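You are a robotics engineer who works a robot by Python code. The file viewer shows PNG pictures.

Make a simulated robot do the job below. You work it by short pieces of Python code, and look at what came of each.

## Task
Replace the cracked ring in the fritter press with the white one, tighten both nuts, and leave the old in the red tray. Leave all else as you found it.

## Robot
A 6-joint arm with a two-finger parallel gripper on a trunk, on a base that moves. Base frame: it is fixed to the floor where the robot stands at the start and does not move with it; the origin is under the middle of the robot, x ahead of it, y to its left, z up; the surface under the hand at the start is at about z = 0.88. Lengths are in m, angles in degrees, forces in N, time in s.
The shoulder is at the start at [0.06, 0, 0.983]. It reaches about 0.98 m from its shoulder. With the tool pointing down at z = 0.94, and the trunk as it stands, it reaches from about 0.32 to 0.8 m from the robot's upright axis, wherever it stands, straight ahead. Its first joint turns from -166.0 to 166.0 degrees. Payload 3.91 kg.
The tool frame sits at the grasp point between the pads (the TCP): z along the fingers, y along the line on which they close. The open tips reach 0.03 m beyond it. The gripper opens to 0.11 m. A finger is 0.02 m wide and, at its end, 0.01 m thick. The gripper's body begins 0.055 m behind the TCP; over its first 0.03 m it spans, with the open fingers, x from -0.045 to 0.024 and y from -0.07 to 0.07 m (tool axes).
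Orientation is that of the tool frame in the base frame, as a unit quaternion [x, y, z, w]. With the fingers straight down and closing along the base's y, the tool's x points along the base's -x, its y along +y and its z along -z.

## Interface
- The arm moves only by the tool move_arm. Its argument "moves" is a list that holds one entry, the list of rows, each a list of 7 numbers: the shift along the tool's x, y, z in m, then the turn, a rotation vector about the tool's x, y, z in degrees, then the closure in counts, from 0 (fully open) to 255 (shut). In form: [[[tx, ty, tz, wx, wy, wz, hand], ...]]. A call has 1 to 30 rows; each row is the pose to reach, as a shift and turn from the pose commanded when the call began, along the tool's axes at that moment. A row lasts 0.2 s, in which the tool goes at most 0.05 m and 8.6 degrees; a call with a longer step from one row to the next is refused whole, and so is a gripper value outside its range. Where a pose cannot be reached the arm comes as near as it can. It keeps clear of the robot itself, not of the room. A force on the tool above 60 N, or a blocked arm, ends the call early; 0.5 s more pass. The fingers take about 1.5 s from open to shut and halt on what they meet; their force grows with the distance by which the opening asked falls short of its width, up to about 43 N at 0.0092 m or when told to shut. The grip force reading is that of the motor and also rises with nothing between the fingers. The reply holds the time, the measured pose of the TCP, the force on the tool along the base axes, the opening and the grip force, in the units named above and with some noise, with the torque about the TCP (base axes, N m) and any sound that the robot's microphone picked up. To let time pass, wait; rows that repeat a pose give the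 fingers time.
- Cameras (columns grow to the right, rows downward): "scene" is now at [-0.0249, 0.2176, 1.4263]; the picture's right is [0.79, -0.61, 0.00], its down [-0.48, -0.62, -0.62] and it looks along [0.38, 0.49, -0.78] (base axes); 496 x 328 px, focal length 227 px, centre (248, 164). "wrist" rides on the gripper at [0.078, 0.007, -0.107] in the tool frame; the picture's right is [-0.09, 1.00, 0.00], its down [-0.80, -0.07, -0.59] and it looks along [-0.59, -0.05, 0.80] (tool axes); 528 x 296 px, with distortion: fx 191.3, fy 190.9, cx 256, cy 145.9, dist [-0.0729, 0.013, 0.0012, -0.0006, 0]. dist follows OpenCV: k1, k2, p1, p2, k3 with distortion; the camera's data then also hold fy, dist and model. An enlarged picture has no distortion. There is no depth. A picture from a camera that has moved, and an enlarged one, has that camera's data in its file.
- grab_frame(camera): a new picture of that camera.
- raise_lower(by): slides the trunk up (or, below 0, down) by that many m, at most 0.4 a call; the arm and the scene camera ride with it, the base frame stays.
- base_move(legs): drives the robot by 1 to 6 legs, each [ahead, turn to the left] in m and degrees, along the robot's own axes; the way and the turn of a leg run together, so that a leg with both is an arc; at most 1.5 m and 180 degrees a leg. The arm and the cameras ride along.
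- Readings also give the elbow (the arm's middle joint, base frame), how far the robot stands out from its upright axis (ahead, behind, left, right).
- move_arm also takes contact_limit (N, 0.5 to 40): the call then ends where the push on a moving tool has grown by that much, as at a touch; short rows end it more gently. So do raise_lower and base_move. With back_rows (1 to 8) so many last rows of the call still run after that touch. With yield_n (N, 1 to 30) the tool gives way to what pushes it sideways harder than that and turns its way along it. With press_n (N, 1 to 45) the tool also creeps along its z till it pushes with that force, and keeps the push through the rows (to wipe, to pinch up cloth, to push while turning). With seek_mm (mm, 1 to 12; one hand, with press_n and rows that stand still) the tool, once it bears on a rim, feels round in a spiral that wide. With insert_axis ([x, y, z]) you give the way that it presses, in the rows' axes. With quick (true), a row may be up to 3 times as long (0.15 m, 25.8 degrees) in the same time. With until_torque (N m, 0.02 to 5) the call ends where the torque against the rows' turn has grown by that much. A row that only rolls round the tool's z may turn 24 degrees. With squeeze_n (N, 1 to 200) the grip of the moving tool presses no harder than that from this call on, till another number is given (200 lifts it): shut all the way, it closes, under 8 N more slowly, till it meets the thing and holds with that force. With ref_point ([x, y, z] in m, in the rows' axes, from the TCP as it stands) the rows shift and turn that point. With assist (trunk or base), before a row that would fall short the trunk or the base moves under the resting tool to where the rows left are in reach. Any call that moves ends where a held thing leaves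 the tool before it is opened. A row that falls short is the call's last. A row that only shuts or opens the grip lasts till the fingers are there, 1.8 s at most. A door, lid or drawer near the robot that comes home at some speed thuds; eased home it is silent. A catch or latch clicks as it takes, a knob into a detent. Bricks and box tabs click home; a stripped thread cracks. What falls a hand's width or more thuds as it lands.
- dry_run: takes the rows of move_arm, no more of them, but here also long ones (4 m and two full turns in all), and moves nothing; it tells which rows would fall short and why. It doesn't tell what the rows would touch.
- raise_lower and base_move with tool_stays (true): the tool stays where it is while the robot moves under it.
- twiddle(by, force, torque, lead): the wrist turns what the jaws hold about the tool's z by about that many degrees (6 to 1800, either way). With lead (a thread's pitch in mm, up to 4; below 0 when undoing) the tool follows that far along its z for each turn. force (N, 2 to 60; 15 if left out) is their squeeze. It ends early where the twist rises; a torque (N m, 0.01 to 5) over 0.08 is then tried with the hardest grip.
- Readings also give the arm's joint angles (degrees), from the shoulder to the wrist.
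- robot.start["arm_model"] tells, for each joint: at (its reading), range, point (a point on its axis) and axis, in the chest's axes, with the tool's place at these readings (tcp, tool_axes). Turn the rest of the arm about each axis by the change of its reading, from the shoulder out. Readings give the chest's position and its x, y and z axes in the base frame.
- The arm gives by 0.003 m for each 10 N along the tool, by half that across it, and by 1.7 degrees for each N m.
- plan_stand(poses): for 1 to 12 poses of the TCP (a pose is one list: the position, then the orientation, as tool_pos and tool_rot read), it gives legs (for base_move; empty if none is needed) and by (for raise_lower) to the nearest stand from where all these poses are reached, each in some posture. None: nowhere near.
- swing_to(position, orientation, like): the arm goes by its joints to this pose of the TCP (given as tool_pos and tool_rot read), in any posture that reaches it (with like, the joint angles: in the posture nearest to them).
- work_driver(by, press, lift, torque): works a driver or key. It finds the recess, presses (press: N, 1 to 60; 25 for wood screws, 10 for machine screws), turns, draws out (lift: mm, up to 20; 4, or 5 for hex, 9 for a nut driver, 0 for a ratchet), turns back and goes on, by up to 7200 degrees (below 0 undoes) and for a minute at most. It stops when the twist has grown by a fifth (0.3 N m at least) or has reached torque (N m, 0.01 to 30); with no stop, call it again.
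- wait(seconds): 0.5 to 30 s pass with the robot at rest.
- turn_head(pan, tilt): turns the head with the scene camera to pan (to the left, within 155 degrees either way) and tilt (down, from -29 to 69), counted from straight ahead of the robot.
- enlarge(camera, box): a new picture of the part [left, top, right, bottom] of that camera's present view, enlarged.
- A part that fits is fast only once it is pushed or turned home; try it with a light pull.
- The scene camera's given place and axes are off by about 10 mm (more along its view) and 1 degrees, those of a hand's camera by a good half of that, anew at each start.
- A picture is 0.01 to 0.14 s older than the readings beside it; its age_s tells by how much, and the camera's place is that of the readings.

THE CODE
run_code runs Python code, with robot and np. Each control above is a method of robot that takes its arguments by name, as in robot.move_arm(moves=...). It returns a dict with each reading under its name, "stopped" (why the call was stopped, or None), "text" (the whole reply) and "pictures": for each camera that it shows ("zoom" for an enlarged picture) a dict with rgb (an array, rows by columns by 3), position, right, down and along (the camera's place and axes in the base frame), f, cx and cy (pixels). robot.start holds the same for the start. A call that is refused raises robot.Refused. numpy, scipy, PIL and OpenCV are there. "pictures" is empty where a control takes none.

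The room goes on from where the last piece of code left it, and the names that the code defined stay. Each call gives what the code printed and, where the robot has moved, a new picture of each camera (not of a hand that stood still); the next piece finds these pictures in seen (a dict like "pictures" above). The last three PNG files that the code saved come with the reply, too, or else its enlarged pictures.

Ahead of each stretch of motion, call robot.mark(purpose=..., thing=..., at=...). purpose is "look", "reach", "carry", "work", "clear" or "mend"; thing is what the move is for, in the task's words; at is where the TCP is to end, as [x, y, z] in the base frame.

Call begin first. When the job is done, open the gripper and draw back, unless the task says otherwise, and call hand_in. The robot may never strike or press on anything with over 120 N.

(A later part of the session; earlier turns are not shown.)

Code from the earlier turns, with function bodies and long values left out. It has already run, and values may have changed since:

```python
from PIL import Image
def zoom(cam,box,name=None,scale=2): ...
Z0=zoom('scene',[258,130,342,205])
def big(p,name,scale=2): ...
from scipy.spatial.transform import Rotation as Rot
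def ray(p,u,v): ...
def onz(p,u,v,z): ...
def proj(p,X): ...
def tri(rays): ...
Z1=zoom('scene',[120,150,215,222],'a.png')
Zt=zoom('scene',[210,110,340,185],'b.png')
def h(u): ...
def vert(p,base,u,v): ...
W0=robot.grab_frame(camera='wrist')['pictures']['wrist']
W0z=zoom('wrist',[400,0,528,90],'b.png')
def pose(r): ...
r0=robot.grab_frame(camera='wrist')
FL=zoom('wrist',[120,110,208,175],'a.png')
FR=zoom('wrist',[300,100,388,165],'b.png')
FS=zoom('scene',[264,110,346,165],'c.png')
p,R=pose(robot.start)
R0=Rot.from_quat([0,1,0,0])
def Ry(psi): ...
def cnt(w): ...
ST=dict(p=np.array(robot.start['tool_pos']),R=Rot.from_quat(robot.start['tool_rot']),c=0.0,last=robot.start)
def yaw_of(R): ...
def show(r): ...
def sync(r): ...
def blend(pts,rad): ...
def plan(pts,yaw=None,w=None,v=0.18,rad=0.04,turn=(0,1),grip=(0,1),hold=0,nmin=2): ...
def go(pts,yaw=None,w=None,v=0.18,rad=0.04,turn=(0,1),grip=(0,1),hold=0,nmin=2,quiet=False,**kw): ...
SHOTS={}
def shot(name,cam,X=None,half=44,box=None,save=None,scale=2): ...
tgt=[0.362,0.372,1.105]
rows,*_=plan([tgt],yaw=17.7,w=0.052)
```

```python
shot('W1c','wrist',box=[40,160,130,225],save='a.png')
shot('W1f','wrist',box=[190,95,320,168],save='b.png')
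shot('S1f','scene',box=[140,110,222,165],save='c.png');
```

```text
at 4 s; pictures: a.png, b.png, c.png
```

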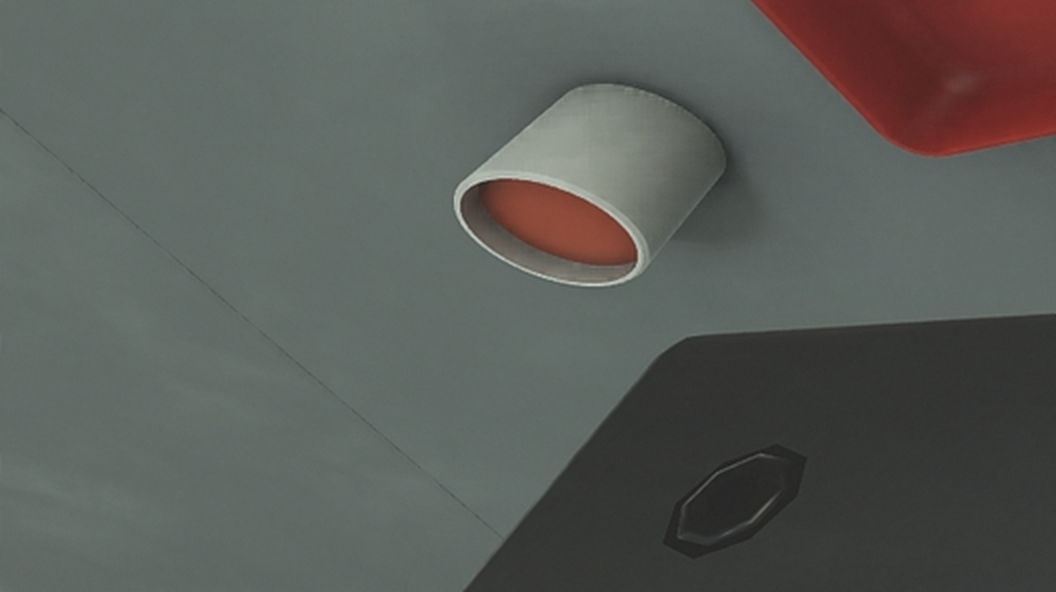

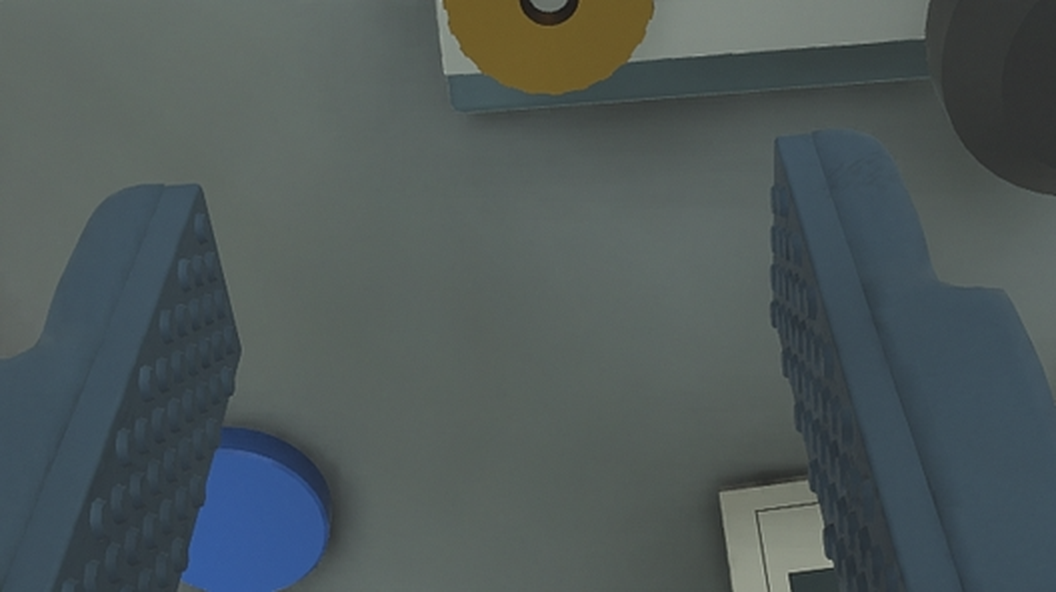

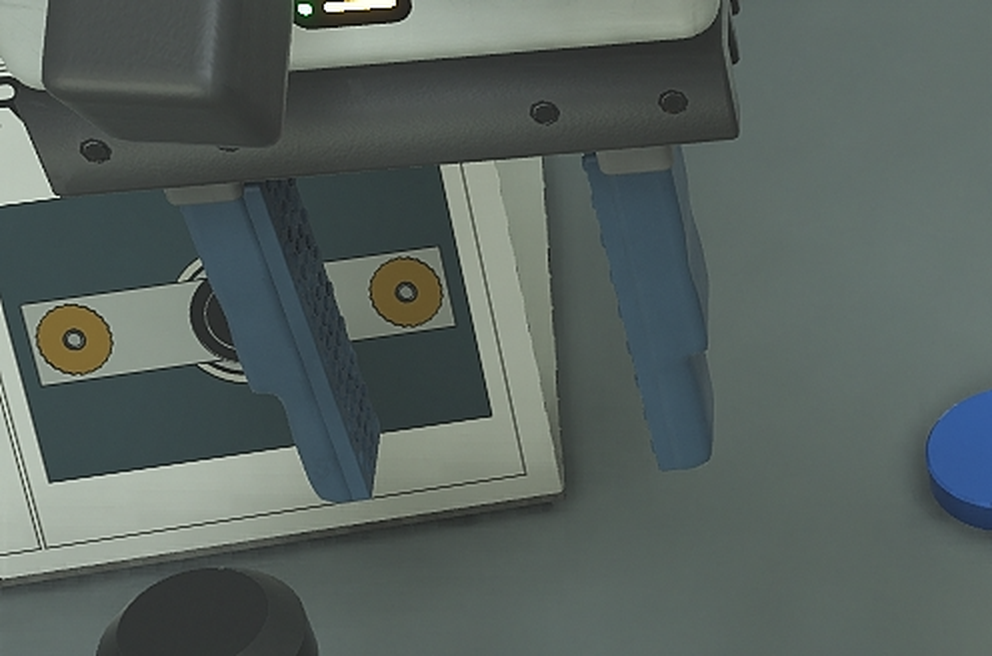

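```python
from scipy.optimize import least_squares
OBS=[('FL','f-+',668,102),('FL','f--',736,286),('FR','f++',336,90),('FR','f+-',309,285),
('W1f','f-+',201,183),('W1f','f--',242,350),('W1f','f++',776,137),
('W1a','nR',514.5,421),('W1a','btFR',377,265),('W1a','btBR',405,505),('W1a','bbFR',380,241),
('W1b','nL',767,392),('W1b','btFL',858,243),('W1b','knob',406,509),
('W0z','btFR',1025,56),('W0z','btBR',918,314),('W0z','bbFR',931,61),
('FR','blue',908,388),('Zt','blue',110,328),
('Z1','nR',680,176),('Z1','nL',171,226),('Z1','btFR',752,253),('Z1','bbFR',759,277),('Z1','btBR',753,162),('Z1','btFL',115,319),('Z1','knob',391,109),
('Z0','nR',757,257),('Z0','nL',333,61),('Z0','btFR',777,360),('Z0','bbFR',767,384),('Z0','btBR',823,285),('Z0','btFL',251,107),('Z0','knob',562,63),
('FS','f++',167,518),('FS','f-+',730,583),('FS','f--',724,515),
('S1f','f++',371,498),('S1f','f+-',381,433),('S1f','f-+',661,471),
('S1f','po1',526,474),('W1f','po1',756,511),('S1f','po2',492,416),('W1f','po2',789,574)]
def corr(P,c):
    A=np.stack([P['right'],P['down'],P['along']],1); U,_,Vt=np.linalg.svd(A); A=U@Vt
    Q=dict(P); Q['position']=np.array(P['position'])+A@c[:3]; B=A@Rot.from_rotvec(c[3:6]).as_matrix()
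    Q['right'],Q['down'],Q['along']=B.T; return Q
CAL={}
def ba(OBS,extra=None,verbose=True):
    names=sorted({o[1] for o in OBS if o[1][0]!='f'})
    keys=sorted({(SHOTS[o[0]]['cam'],)+tuple(np.round(SHOTS[o[0]]['position'],3)) for o in OBS})
    X0=[]
    for n in names:
        rs=[ray(SHOTS[o[0]],h(o[2]),h(o[3])) for o in OBS if o[1]==n]
        X0.append(tri(rs)[0] if len(rs)>1 else rs[0][0]+0.25*rs[0][1])
    x0=np.r_[np.zeros(15),np.ravel(X0),np.zeros(6*len(keys))]; k0=15+3*len(names)
    def f(x,raw=False):
        cal=dict(wrist=x[:6],scene=x[6:12]); pts={n:x[15+3*i:18+3*i] for i,n in enumerate(names)}; res=[]
        for s,n,u,v in OBS:
            P=SHOTS[s]; k=keys.index((P['cam'],)+tuple(np.round(P['position'],3))); e=x[k0+6*k:k0+6*k+6]
            if n[0]=='f':
                sy=1 if n[1]=='+' else -1; sx=1 if n[2]=='+' else -1
                loc=np.array([sx*(0.01+x[12]),sy*(P['w']/2+x[13]),0.03+x[14]])
                X=P['tp']+P['tR'].apply(loc)
                if P['cam']=='wrist': e=0*e
            else: X=pts[n]
            res+=list((proj(corr(P,cal[P['cam']]+e),X)[0]-[h(u),h(v)])*2)
        if raw: return np.array(res).reshape(-1,2),cal,pts
        res=list(np.array(res)/1.5)
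        res+=list(x[:3]/0.005)+list(x[3:6]/0.01)+list(x[6:9]/0.01)+list(x[9:12]/0.017)+list(x[12:15]/[0.001,0.001,0.0005])
        E=x[k0:].reshape(-1,6); res+=list((E/[.0005,.0005,.0005,.002,.002,.002]).ravel())
        if extra: res+=list(extra(pts))
        return np.array(res)
    s=least_squares(f,x0,x_scale=0.001)
    res,cal,pts=f(s.x,True); sd=np.sqrt(np.diag(np.linalg.inv(s.jac.T@s.jac)))
    if verbose:
        print('rms',res.std(),'worst',[(OBS[i][:2],res[i].round(1)) for i in np.argsort(-np.abs(res).max(1))[:4]])
        print('wrist',cal['wrist'],sd[:6]);print('scene',cal['scene'],sd[6:12]);print('finger',s.x[12:15])
        for i,n in enumerate(names): print(n,pts[n],sd[15+3*i:18+3*i])
    CAL.update(cal); return pts
def ex(p):
    return [(p['nR'][2]-p['nL'][2])/0.0005,(p['btFR'][2]-p['btFL'][2])/0.0003,(p['btFR'][2]-p['btBR'][2])/0.0003,*((p['btFR']-p['bbFR'])[:2]/0.0005)]
PT=ba(OBS,ex)
for n in ('FL','W1a'):
    P=SHOTS[n]; print(P['tR'].inv().apply(P['position']-P['tp']),P['tR'].inv().apply(P['along']),P['tR'].inv().apply(P['right']))
def C(n): return corr(SHOTS[n],CAL[SHOTS[n]['cam']])
print('ring?',onz(C('S1r'),h(380),h(84),0.88))
```

```text
rms 1.5620804314219607 worst [(('W1f', 'f--'), array([-5.7,  1.5])), (('W1f', 'f++'), array([-5.5, -0.5])), (('FL', 'f-+'), array([5. , 1.2])), (('W1f', 'f-+'), array([-4.7, -0.9]))]
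wrist [ 0.0005 -0.003   0.008   0.0011  0.0182  0.0045] [0.0005 0.0008 0.0006 0.005  0.0029 0.0011]
scene [ 0.013   0.0006 -0.0031  0.0121 -0.0086  0.0072] [0.0019 0.0025 0.001  0.0046 0.0035 0.0019]
finger [-0.0003  0.0007 -0.0001]
bbFR [0.3557 0.3573 0.9649] [0.0007 0.0006 0.0011]
blue [0.5683 0.3406 0.8899] [0.0024 0.0017 0.0025]
btBR [0.3894 0.3679 0.9761] [0.0008 0.0007 0.0011]
btFL [0.3036 0.5255 0.9763] [0.0007 0.0011 0.0011]
btFR [0.3556 0.3574 0.9762] [0.0007 0.0006 0.0011]
knob [0.344  0.4434 1.0337] [0.0007 0.0009 0.0013]
nL [0.3258 0.5135 0.9927] [0.0007 0.0011 0.0012]
nR [0.3671 0.3793 0.9927] [0.0007 0.0006 0.0012]
po1 [0.528  0.4744 0.8964] [0.0053 0.003  0.006 ]
po2 [0.5339 0.483  0.9124] [0.0062 0.0036 0.0066]
[ 0.0781  0.0071 -0.1083] [-0.5926 -0.0535  0.8037] [-0.0881  0.9961  0.0014]
[ 0.0778  0.0077 -0.108 ] [-0.5929 -0.0505  0.8037] [-0.0857  0.9963 -0.0006]
ring? [0.8299 0.0741 0.88  ]
at 4 s; pictures: none, as the robot has not moved
```

```python
def camA(P):
    A=np.stack([P['right'],P['down'],P['along']],1); U,_,Vt=np.linalg.svd(A); return Rot.from_matrix(U@Vt)
tp0=np.array(robot.start['arm_model']['tcp'])+robot.start['chest position']
T_p=R0.inv().apply(SHOTS['FL']['position']-tp0); T_R=R0.inv()*camA(SHOTS['FL'])
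def tool_from_cam(P):
    R=camA(P)*T_R.inv(); return P['position']-R.apply(T_p),R
def true_tool(): return tool_from_cam(robot.grab_frame(camera='wrist')['pictures']['wrist'])
for n,P in SHOTS.items():
    src=SHOTS['W1a'] if n in('S1f','S1r') else (P if P['cam']=='wrist' else SHOTS['FL'])
    P['tp'],P['tR']=tool_from_cam(src)
_shot=shot
def shot(name,cam,*a,**k):
    P=_shot(name,cam,*a,**k); P['tp'],P['tR']=tool_from_cam(P) if cam=='wrist' else true_tool(); return P
PT=ba(OBS,ex)
d=PT['nL']-PT['nR']; YAW=np.degrees(np.arctan2(-d[0],d[1])); print(YAW,np.linalg.norm(d))
tp,tR=true_tool(); print(tp,yaw_of(tR),ST['p'])
r=go([[PT['nR'][0]-0.0005,PT['nR'][1],1.032]],yaw=17.2,v=0.12)
tp,tR=true_tool(); print(tp,yaw_of(tR),ST['p'])
shot('W2a','wrist',box=[190,80,320,153],save='a.png')
shot('W2b','wrist',box=[320,70,480,160],save='b.png')
shot('S2f','scene',box=[148,140,230,195],save='c.png');
```

```text
rms 0.789668732695367 worst [(('Z0', 'btBR'), array([ 0. , -2.9])), (('Z1', 'knob'), array([-2.8, -0.2])), (('FL', 'f--'), array([ 0. , -2.2])), (('S1f', 'f+-'), array([ 0.1, -2.2]))]
wrist [ 0.0036 -0.0026  0.0067  0.0019  0.0052  0.0014] [0.0005 0.0008 0.0006 0.005  0.0029 0.0011]
scene [ 0.0083 -0.0003 -0.0048  0.0105 -0.0026  0.0059] [0.0019 0.0025 0.001  0.0046 0.0035 0.0019]
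finger [-0.0003  0.0009 -0.0001]
bbFR [0.3556 0.358  0.964 ] [0.0007 0.0006 0.0011]
blue [0.5683 0.3402 0.8886] [0.0024 0.0017 0.0026]
btBR [0.3895 0.3686 0.9752] [0.0008 0.0007 0.0011]
btFL [0.3034 0.5265 0.9753] [0.0007 0.0011 0.0011]
btFR [0.3556 0.3582 0.9753] [0.0007 0.0006 0.0011]
knob [0.3438 0.445  1.033 ] [0.0007 0.0009 0.0013]
nL [0.3257 0.5148 0.9917] [0.0007 0.0011 0.0012]
nR [0.3671 0.3803 0.9918] [0.0008 0.0006 0.0012]
po1 [0.526  0.473  0.8985] [0.0052 0.0029 0.0059]
po2 [0.5317 0.4816 0.9146] [0.006  0.0034 0.0065]
17.133639354715314 0.14073758440233186
[0.3628 0.373  1.1044] 17.502527051903108 [0.362 0.372 1.105]
t 5.7 pos [0.3663 0.3811 1.0313] yaw 17.4 lean [0. 0.] F [0.0, 0.4, -0.3] M [-0.02, 0.0, -0.01] w 0.0527 g 0.1 stopped: None
   joints [-51.2, 14.7, 0.0, 100.6, 0.1, 64.8, 33.8] chest [-0.0, 0.0007, 0.9832]
   >> joints allow a turn about the tool's z of: [130.0, -200.0]
[0.3654 0.3813 1.0312] 17.372845122620586 [0.3666 0.3803 1.032 ]
at 6 s; pictures: scene, wrist, a.png, b.png, c.png
```

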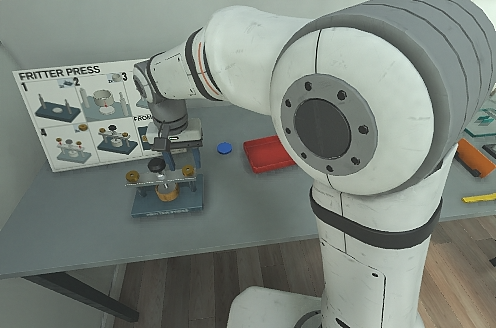

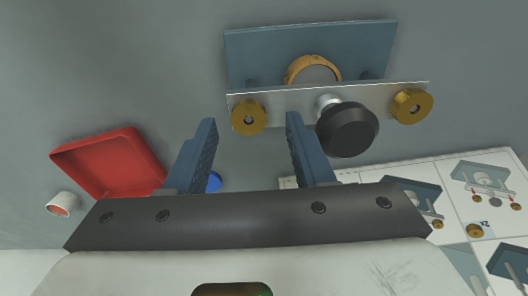

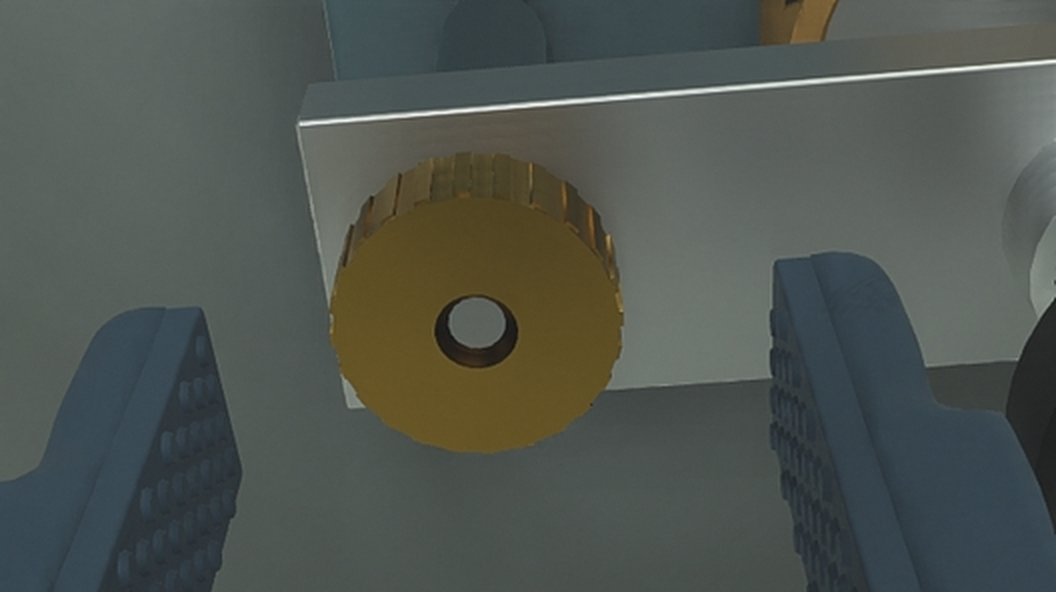

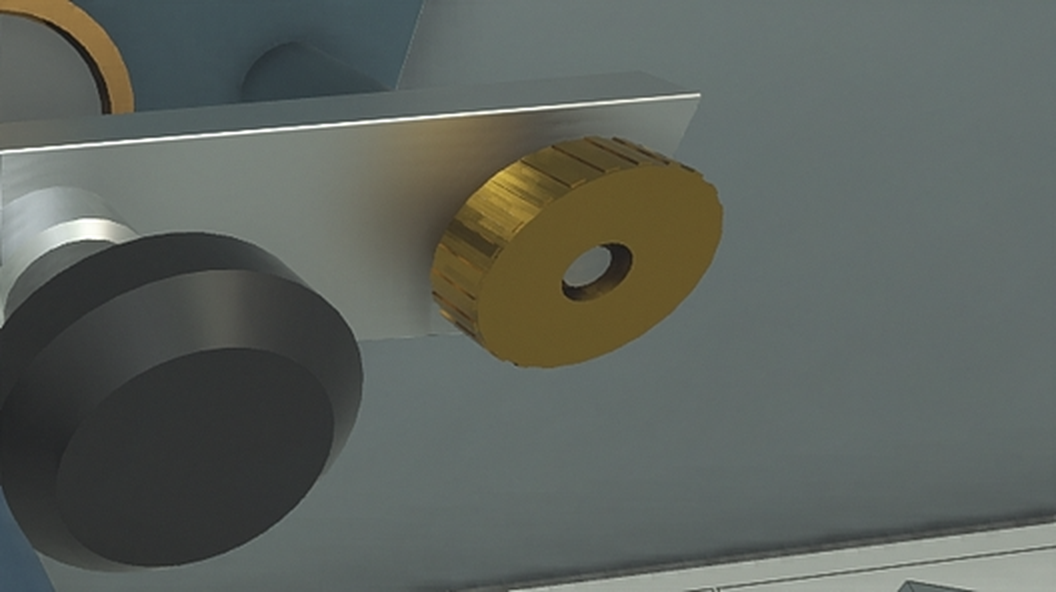

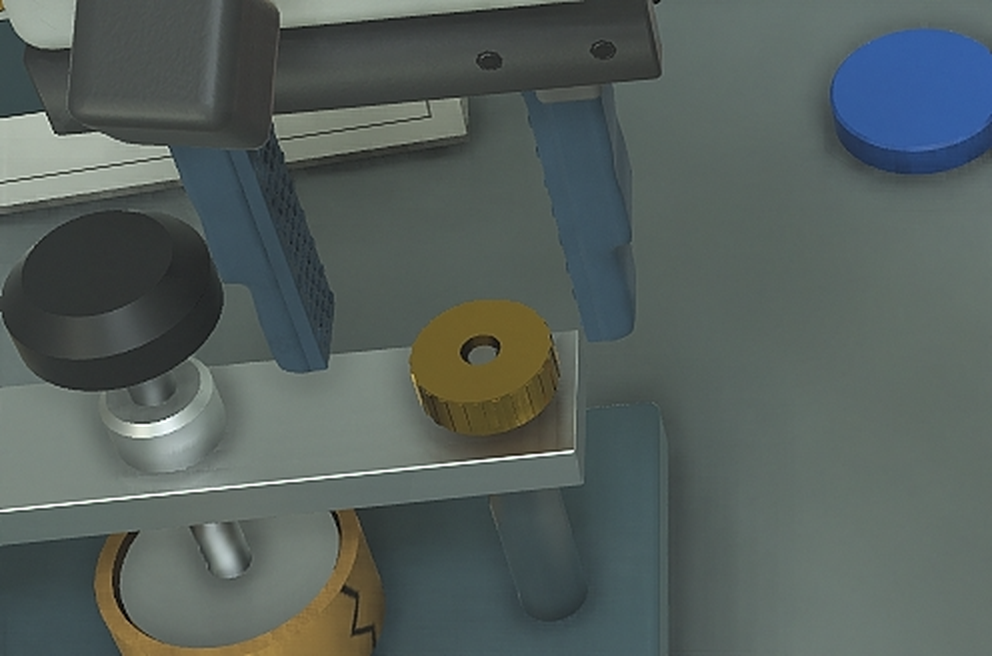

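```python
OBS+=[('W2a','nR',476,331),('W2a','btFR',298,123),('W2a','bbFR',308,85),('W2a','btBR',348,408),('W2a','f-+',201,306),('W2a','f--',242,473),('W2a','f++',776,260),
('W2b','nL',597,271.5),('W2b','btFL',701,95),('W2b','knob',195,462),
('S2f','nR',480.5,350),('S2f','btFR',575,451),('S2f','bbFR',584,482),('S2f','btBR',577,330),('S2f','f++',327,368),('S2f','f+-',335,300),('S2f','f-+',588,343),('S2f','knob',95,263)]
PT=ba(OBS,ex)
print('nut in tool',tR.inv().apply(PT['nR']-tp))
P=C('W2a'); zt=PT['nR'][2]
a=onz(P,h(330),h(335),zt);b=onz(P,h(623),h(315),zt);print('dia',np.linalg.norm(a-b))
a=onz(P,h(435),h(333),zt);b=onz(P,h(518),h(328),zt);print('hole',np.linalg.norm(a-b))
a=onz(P,h(474),h(196),zt);print('knurl bottom',a,vert(P,a,h(476),h(153)))
print('stud top',vert(P,PT['nR'],h(476),h(321)))
P=C('S2f');a=onz(P,h(467),h(404),zt);print('knurl bottom',a,vert(P,a,h(477),h(436)))
def circ(c,r,n=60):
    t=np.linspace(0,2*np.pi,n); return np.array(c)+r*np.c_[np.cos(t),np.sin(t),0*t]
from PIL import ImageDraw
def overlay(n,curves,name):
    P=C(n); im=Image.fromarray(P['rgb']); im=im.resize((im.width*2,im.height*2),Image.LANCZOS); d=ImageDraw.Draw(im)
    for c in curves:
        for u,v in proj(P,c)*2+0.5: d.ellipse([u-1,v-1,u+1,v+1],fill=(255,0,255))
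    im.save(name)
cen=(PT['nR']+PT['nL'])/2
def at(p,z): return np.array([p[0],p[1],z])
cv=[circ(at(cen,1.033),0.0145),circ(at(cen,1.027),0.021),circ(at(cen,1.017),0.021),circ(at(cen,0.932),0.03),circ(at(cen,0.902),0.03),circ(at(PT['nR'],0.902),0.008)]
overlay('S2f',cv,'a.png');overlay('Z0',cv,'b.png');overlay('W1b',cv,'c.png')
```

```text
rms 1.1211348372831569 worst [(('S1f', 'f+-'), array([-2.7, -4.8])), (('S2f', 'f+-'), array([1.1, 3. ])), (('Z1', 'knob'), array([-3., -0.])), (('FL', 'f--'), array([-0.1, -3. ]))]
wrist [ 0.0043 -0.0014  0.0067  0.0097  0.0011 -0.0002] [0.0004 0.0006 0.0005 0.0038 0.0023 0.001 ]
scene [ 0.0038 -0.0074 -0.0056 -0.0027  0.0051  0.006 ] [0.0015 0.0018 0.0008 0.0032 0.0027 0.0016]
finger [-0.0003  0.001  -0.0001]
bbFR [0.3548 0.3573 0.9638] [0.0005 0.0003 0.0008]
blue [0.5654 0.338  0.8878] [0.0019 0.0014 0.0022]
btBR [0.3889 0.3679 0.9748] [0.0005 0.0003 0.0008]
btFL [0.3028 0.5258 0.975 ] [0.0005 0.0007 0.0008]
btFR [0.3549 0.3576 0.975 ] [0.0005 0.0003 0.0008]
knob [0.3439 0.4452 1.0323] [0.0006 0.0006 0.0009]
nL [0.3251 0.5141 0.9912] [0.0005 0.0007 0.0009]
nR [0.3666 0.3798 0.9913] [0.0005 0.0003 0.0009]
po1 [0.5339 0.4761 0.8846] [0.0042 0.0022 0.0048]
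po2 [0.5417 0.486  0.8991] [0.005  0.0027 0.0054]
nut in tool [-0.0009 -0.0018  0.04  ]
dia 0.030607708682602357
hole 0.008683649706266519
knurl bottom [0.3519 0.3762 0.9913] [0.3519 0.376  0.9802]
stud top [0.3667 0.3792 0.9888]
knurl bottom [0.3519 0.3784 0.9913] [0.3519 0.3784 0.9803]
at 6 s; pictures: a.png, b.png, c.png
```

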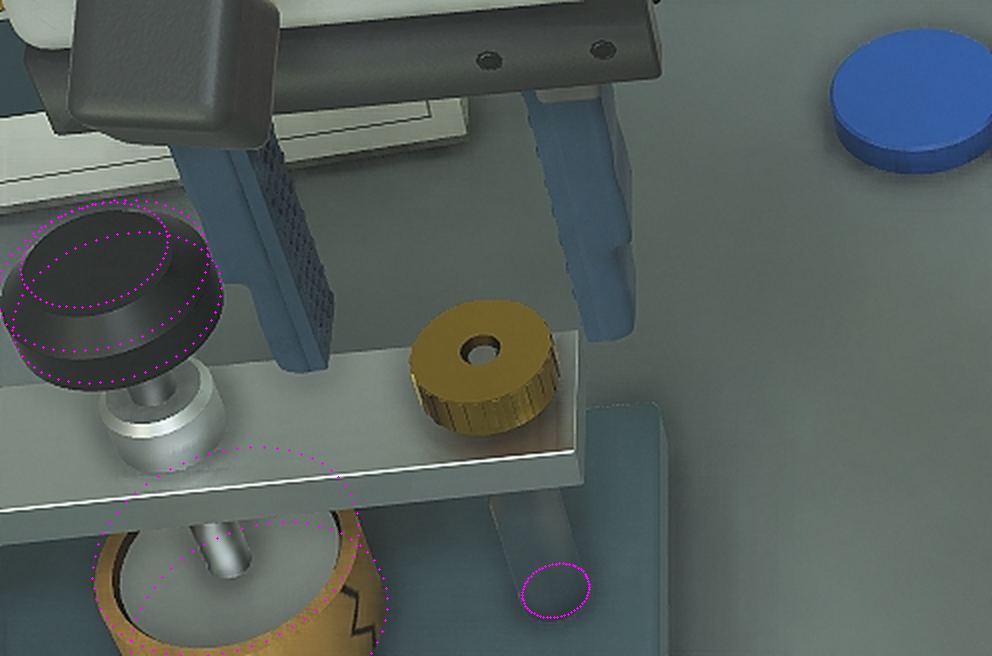

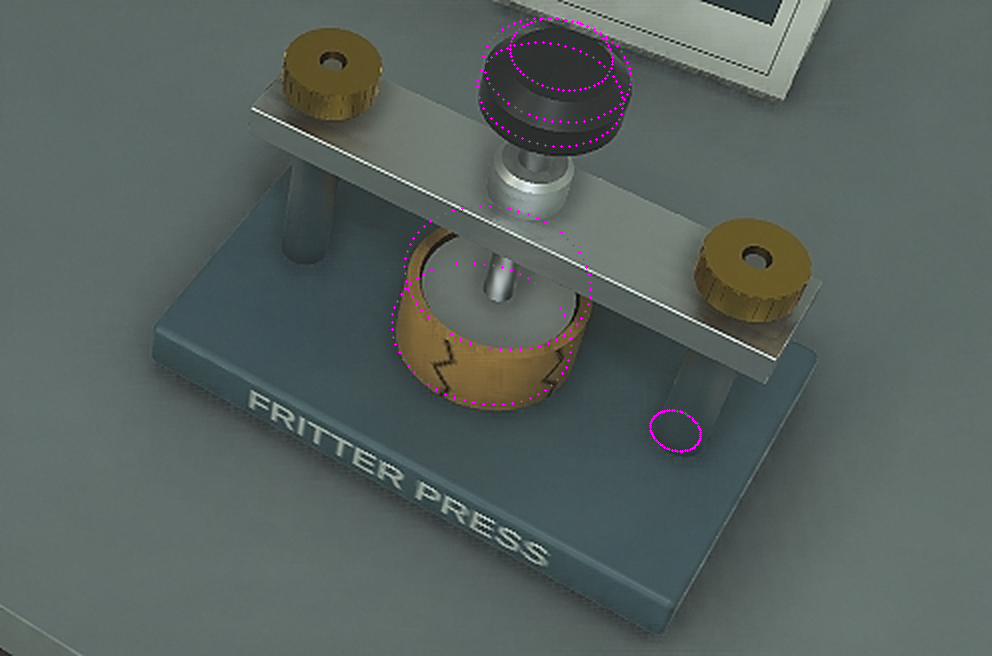

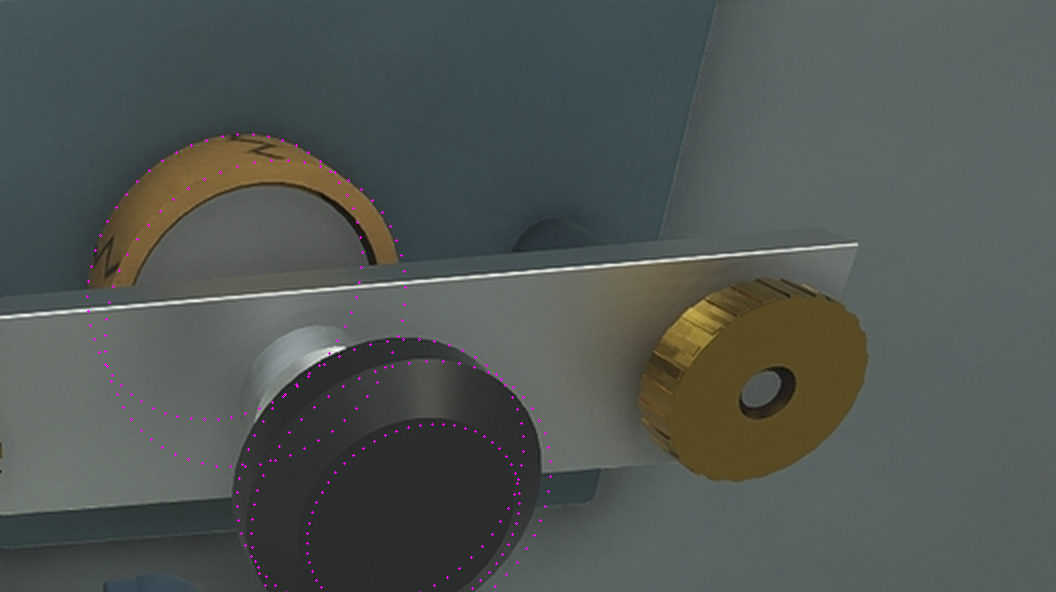

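```python
r=go([[0.3670,0.3794,1.0090]],w=0.040,v=0.06)
tp,tR=true_tool(); print(tp,yaw_of(tR),ST['p'],'nut in tool',tR.inv().apply(PT['nR']-tp))
shot('W3a','wrist',box=[200,95,310,157],save='a.png')
shot('S3f','scene',box=[148,140,230,195],save='c.png');
```

```text
t 6.4 pos [0.3654 0.3797 1.0085] yaw 17.4 lean [0. 0.] F [0.8, -0.1, -0.2] M [0.0, 0.06, 0.01] w 0.0397 g 0.0 stopped: None
   joints [-51.1, 15.7, 0.0, 103.0, 0.1, 61.3, 33.7] chest [0.0001, 0.0007, 0.9832]
   >> joints allow a turn about the tool's z of: [130.0, -200.0]
[0.3661 0.379  1.0073] 17.416728620158132 [0.367  0.3794 1.009 ] nut in tool [-0.0008  0.0007  0.016 ]
at 6 s; pictures: scene, wrist, a.png, c.png
```

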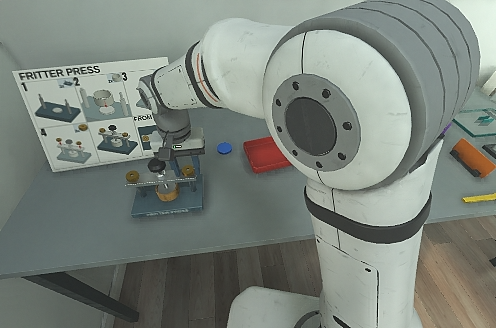

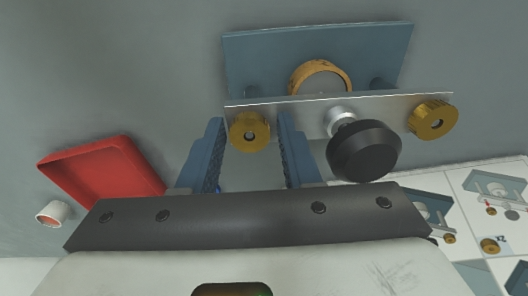

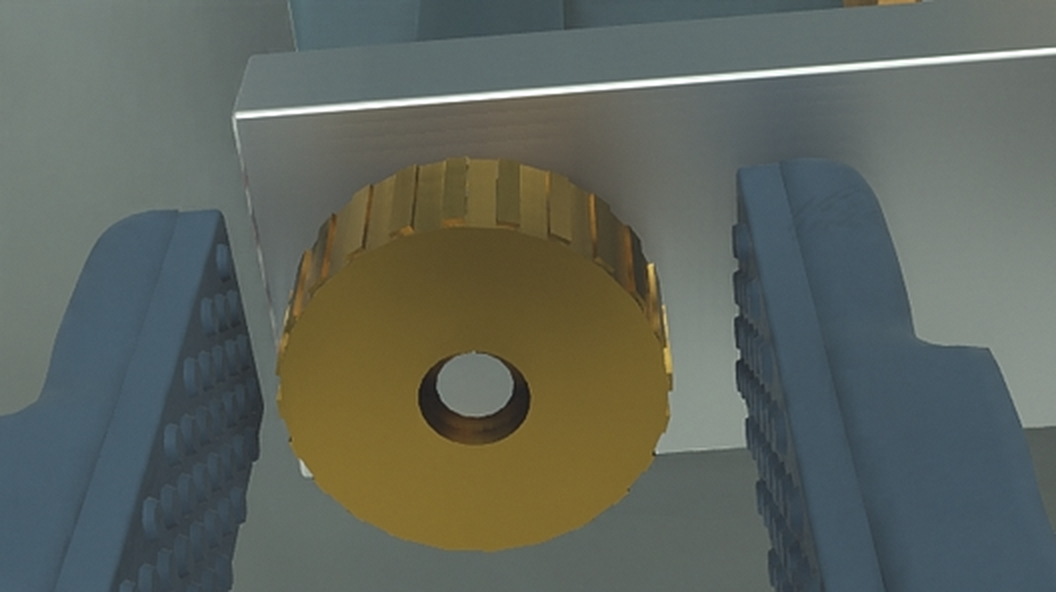

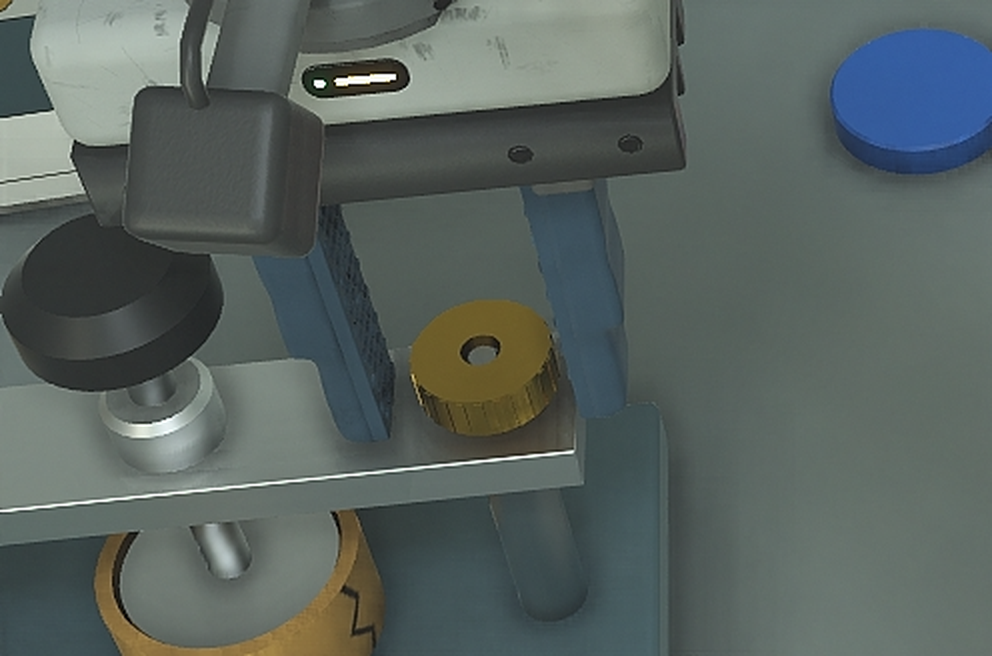

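```python
robot.mark(purpose='work',thing='right nut',at=[0.367,0.3794,1.022])
r=robot.twiddle(by=-360,force=30,torque=1.0,lead=-2.0); show(r); sync(r)
shot('W4a','wrist',box=[200,95,310,157],save='a.png')
shot('S4f','scene',box=[148,140,230,195],save='c.png');
```

```text
t 18.9 pos [0.3664 0.3783 1.0103] yaw -162.5 lean [0.21 0.15] F [0.4, 0.6, 0.8] M [-0.01, -0.03, 0.01] w 0.0451 g 0.1 stopped: None
   joints [-51.0, 15.4, 0.0, 103.0, -0.1, 61.2, -146.4] chest [-0.0, 0.0007, 0.9832]
   >> mean force: [1.29, 0.33, -1.52]
   >> fingers rolled: -360.0
   >> strokes: 3
at 19 s; pictures: scene, wrist, a.png, c.png
```

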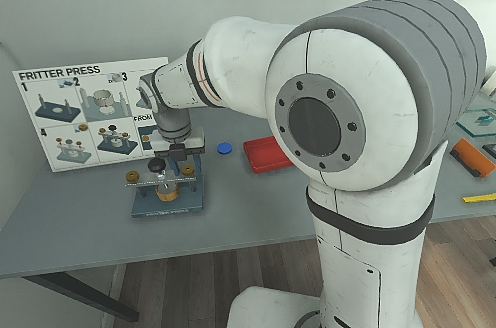

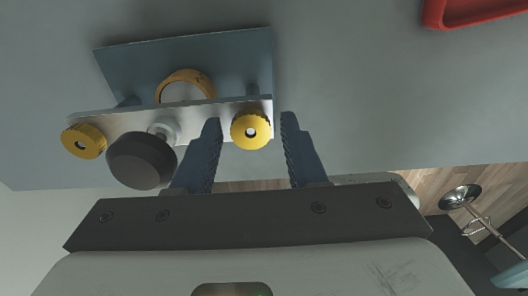

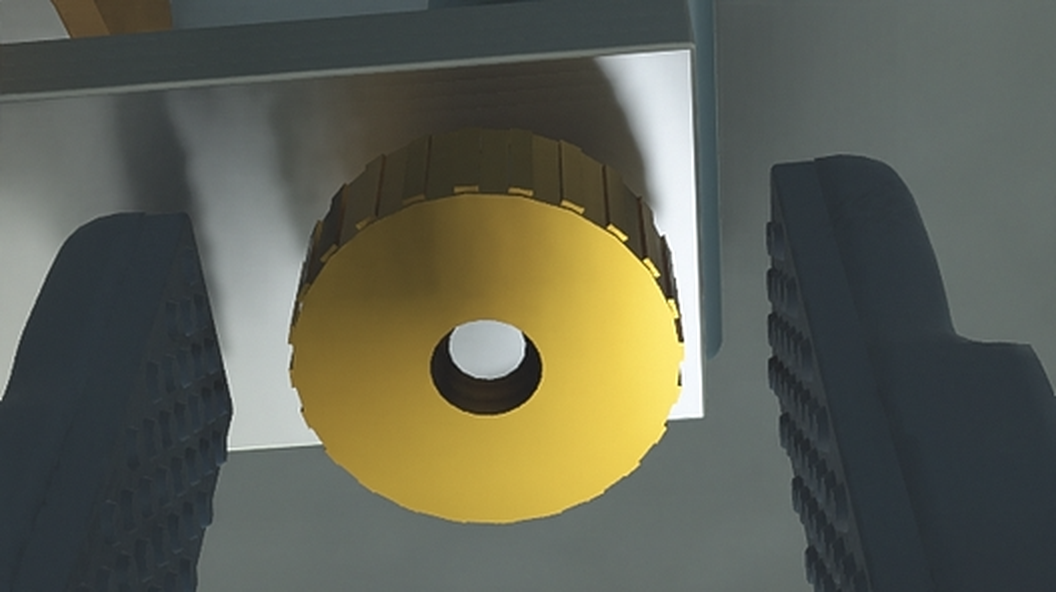

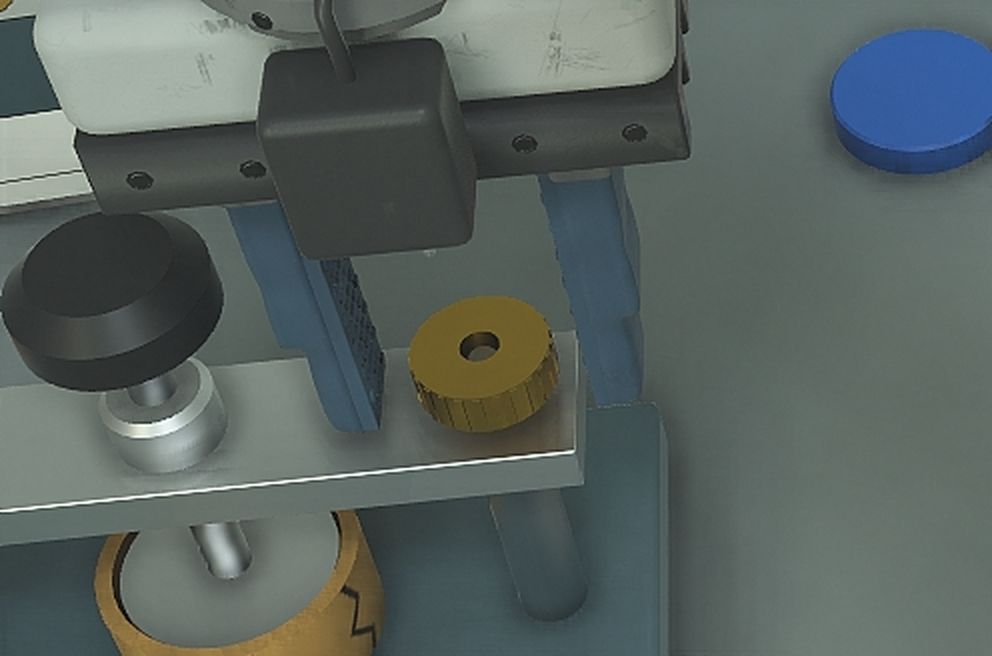

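```python
shot('W4b','wrist',box=[50,105,200,195],save='a.png')
shot('W4c','wrist',box=[85,15,285,127],save='b.png')
print(vert(C('S3f'),PT['nR'],h(480.5),h(350)),vert(C('S4f'),PT['nR'],h(479),h(346)))
print(ST['last']['text'])
```

```text
[0.3664 0.3802 0.9921] [0.3663 0.3803 0.9934]
time: 18.9
tool_pos: [0.3664, 0.3783, 1.0103]
tool_rot: [0.988, 0.152, 0.002, -0.001]
wrist_force: [0.4, 0.6, 0.8]
mean force: [1.29, 0.33, -1.52]
moment: [-0.01, -0.03, 0.01]
width: 0.0451
grasp_force: 0.1
joint angles: [-51.0, 15.4, 0.0, 103.0, -0.1, 61.2, -146.4]
elbow: [0.153, 0.114, 1.3584]
trunk travel left (down, up): [-0.408, 0.202]
robot x, y, heading: [-0.0014, -0.0005, 0.2]
stands out: [0.468, 0.26, 0.439, 0.263]
chest position: [-0.0, 0.0007, 0.9832]
chest axes: [[1.0, 0.0, -0.0002], [0.0, 1.0, -0.0002], [0.0002, 0.0002, 1.0]]
head pan, tilt: [9.9, 48.0]
fingers rolled: -360.0
strokes: 3
at 19 s; pictures: a.png, b.png
```

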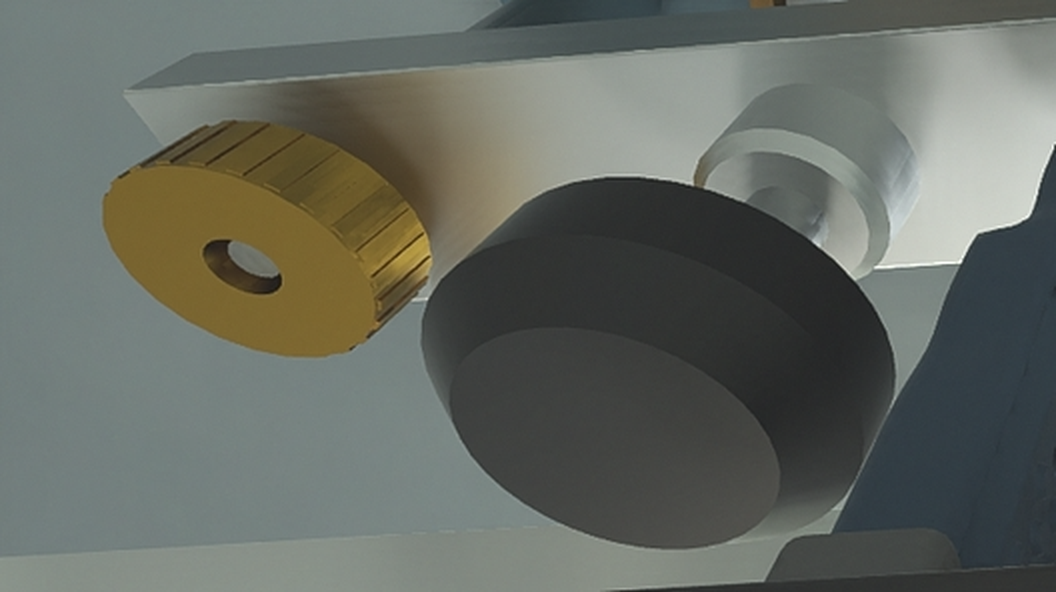

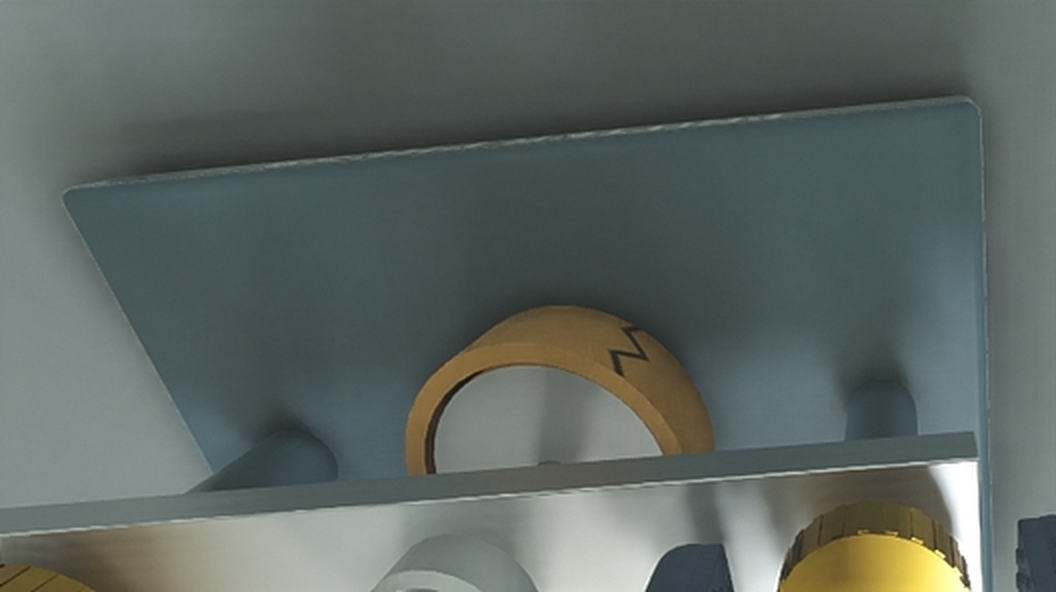

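```python
OBS+=[('W3a','nR',474,397),('W3a','btFR',234,116),('W3a','bbFR',250,56),('W3a','btBR',303,477),('W3a','f-+',221,209),('W3a','f--',265,411),('W3a','f++',737,167),
('W4a','nR2',486,367),('W4a','btBR',693,46),('W4a','btFR',704,417),('W4a','f-+',188,212),('W4a','f--',233,413),('W4a','f++',772,164),
('W3a','studR',475,383),('W4a','studR',487,346.5),('W2a','studR',476,321),('W1a','studR',514.5,415.5),
('W4b','nL',242,266.5),('W4b','btBL',123,92),('W4b','knob',613,441),('S4f','nR2',479,346),
('S3f','f++',390,439),('S4f','f-+' if False else 'f--',379,430)]
def ex(p):
    return [(p['nR'][2]-p['nL'][2])/0.0005,(p['btFR'][2]-p['btFL'][2])/0.0003,(p['btBL'][2]-p['btFL'][2])/0.0003,(p['btFR'][2]-p['btBR'][2])/0.0003,*((p['btFR']-p['bbFR'])[:2]/0.0005)]
PT=ba(OBS,ex)
for n in ('W2a','W3a','W4a'): print(n,SHOTS[n]['tp'])
print((PT['nR']+PT['nL'])/2,(PT['btFR']+PT['btFL']+PT['btBR']+PT['btBL'])/4)
```

```text
rms 1.3498105717958506 worst [(('W1b', 'knob'), array([0.6, 6.1])), (('S3f', 'f++'), array([ 6. , -0.1])), (('S4f', 'f--'), array([-4., -5.])), (('S1f', 'f+-'), array([-2.6, -4.7]))]
wrist [ 0.0042 -0.0009  0.007   0.0131  0.0013  0.0004] [0.0002 0.0005 0.0005 0.0029 0.0015 0.0009]
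scene [ 0.0028 -0.0065 -0.005  -0.0005  0.007   0.0056] [0.0014 0.0015 0.0007 0.0028 0.0025 0.0016]
finger [-0.0003  0.0009 -0.0001]
bbFR [0.3549 0.3571 0.9644] [0.0003 0.0002 0.0007]
blue [0.5643 0.337  0.8892] [0.0016 0.0013 0.002 ]
btBL [0.3372 0.536  0.9755] [0.0006 0.0007 0.0007]
btBR [0.3889 0.3676 0.9755] [0.0003 0.0002 0.0006]
btFL [0.3033 0.5254 0.9755] [0.0004 0.0005 0.0007]
btFR [0.3551 0.3573 0.9756] [0.0003 0.0002 0.0006]
knob [0.3459 0.4468 1.0297] [0.0003 0.0003 0.0006]
nL [0.3255 0.5136 0.9918] [0.0003 0.0005 0.0007]
nR [0.3668 0.3794 0.9918] [0.0004 0.0002 0.0007]
nR2 [0.3667 0.3794 0.9931] [0.0003 0.0002 0.0007]
po1 [0.5311 0.4738 0.8885] [0.0037 0.0019 0.0044]
po2 [0.5383 0.4834 0.9035] [0.0044 0.0023 0.0049]
studR [0.3667 0.3794 0.9899] [0.0003 0.0002 0.0006]
W2a [0.3654 0.3813 1.0312]
W3a [0.3661 0.379  1.0073]
W4a [0.3664 0.3799 1.0115]
[0.3462 0.4465 0.9918] [0.3461 0.4466 0.9755]
at 19 s; pictures: none, as the robot has not moved
```

```python
r=robot.twiddle(by=-1800,force=20,lead=-1.25); show(r); sync(r)
shot('W5a','wrist',box=[200,95,310,157],save='a.png')
shot('S5f','scene',box=[148,140,230,195],save='c.png');
```

```text
t 73.1 pos [0.3665 0.38   1.0193] yaw -161.2 lean [-0.24  0.08] F [1.0, -0.5, -0.5] M [0.0, 0.02, -0.01] w 0.0293 g 20.9 stopped: it has come off its thread and is still held
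   joints [-50.8, 15.3, 0.0, 101.8, 0.4, 63.0, -148.1] chest [-0.0, 0.0006, 0.9832]
   >> fingers rolled: -1260.0
   >> strokes: 8
   >> stopped: it has come off its thread and is still held
at 73 s; pictures: scene, wrist, a.png, c.png
```

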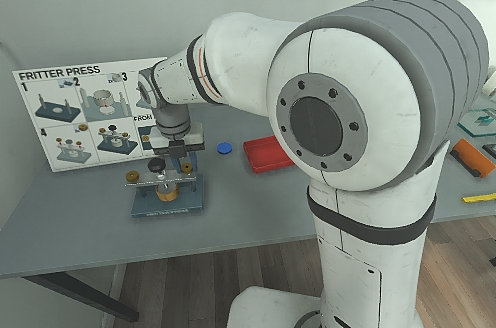

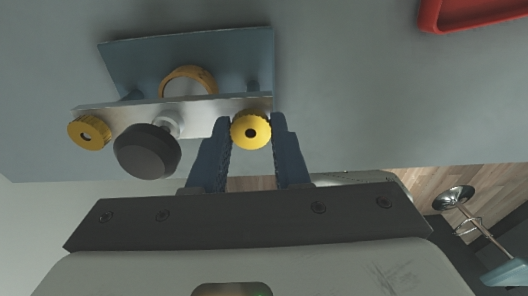

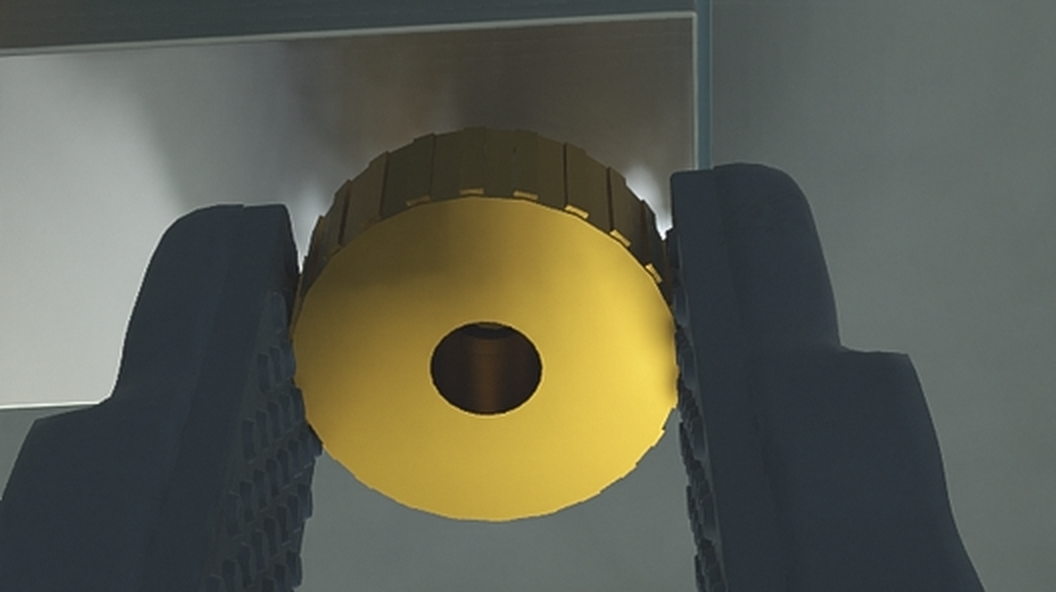

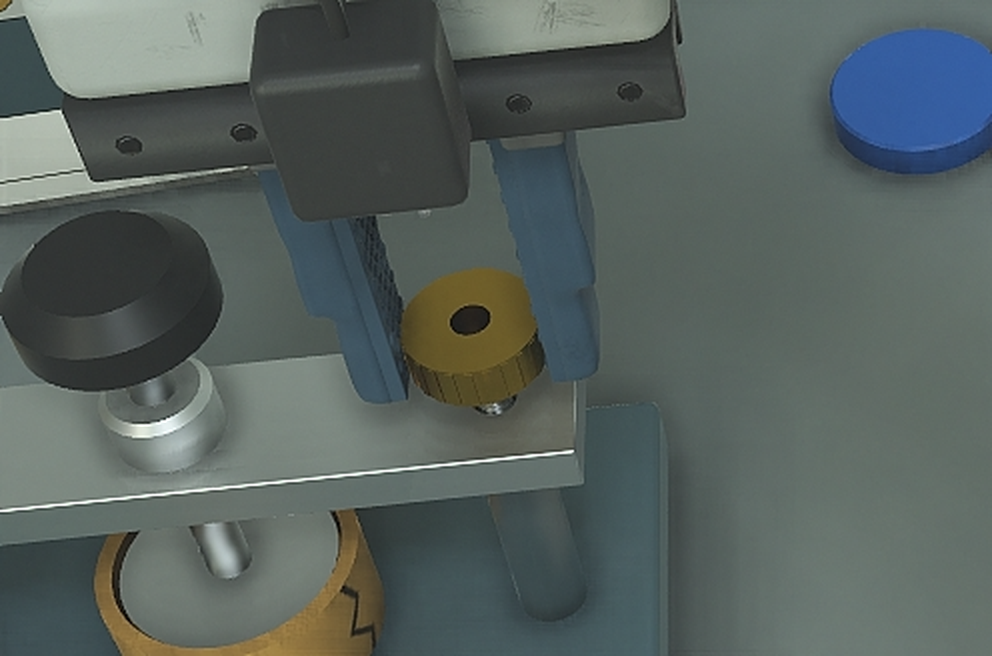

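```python
CEN=(PT['nR']+PT['nL'])/2; d=PT['nL']-PT['nR']; YAW=np.degrees(np.arctan2(-d[0],d[1])); print(YAW)
U=np.array([np.cos(np.radians(YAW)),np.sin(np.radians(YAW)),0]); V=np.array([-U[1],U[0],0])
def uv(u,v,z): return at(CEN+u*U+v*V,z)
print('nut top',vert(C('S5f'),PT['nR'],h(470),h(319)),SHOTS['W5a']['tp'])
ST['c']=255.0
parkR=uv(0.02,-0.185,0.914)
robot.mark(purpose='carry',thing='right nut',at=parkR.tolist())
r=go([at(ST['p'],1.06),at(parkR,1.045),at(parkR,0.924)],yaw=YAW+90,rad=[0.025,0.06],turn=(0.04,0.85),squeeze_n=20)
r=go([at(parkR,0.908)],v=0.012,contact_limit=3)
shot('W6a','wrist',box=[200,95,310,157],save='a.png')
shot('S6f','scene',at(parkR,0.9),half=41,save='c.png');
```

```text
17.096190293210935
nut top [0.3665 0.38   1.0027] [0.3679 0.3787 1.0195]
t 75.3 pos [0.376  0.3566 1.0578] yaw 179.5 lean [-0.23  0.23] F [0.8, -0.5, 0.4] M [-0.01, -0.03, 0.0] w 0.0014 g 0.1 stopped: stopped in row 7: the held thing left the tool; the commanded pose is now the measured one
   joints [-48.3, 12.0, 0.0, 100.0, 0.3, 68.0, -131.3] chest [-0.0, 0.0006, 0.9832]
   >> joints allow a turn about the tool's z of: [300.0, -40.0]
   >> stopped in row 7: the held thing left the tool; the commanded pose is now the measured one
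t 83.9 pos [0.4196 0.2758 0.9109] yaw 179.5 lean [-0.23  0.23] F [-0.6, -0.3, 0.6] M [0.02, 0.0, 0.0] w 0.0 g 33.3 stopped: stopped in row 30: the force on the tool changed by as much as was asked; the commanded pose now lies on the row's line, as far along as the tool got
   joints [-37.5, 18.9, 0.0, 115.9, 0.4, 45.2, -142.3] chest [-0.0, 0.0006, 0.9831]
   >> joints allow a turn about the tool's z of: [310.0, -30.0]
   >> stopped in row 30: the force on the tool changed by as much as was asked; the commanded pose now lies on the row's line, as far along as the tool got
at 84 s; pictures: scene, wrist, a.png, c.png
```

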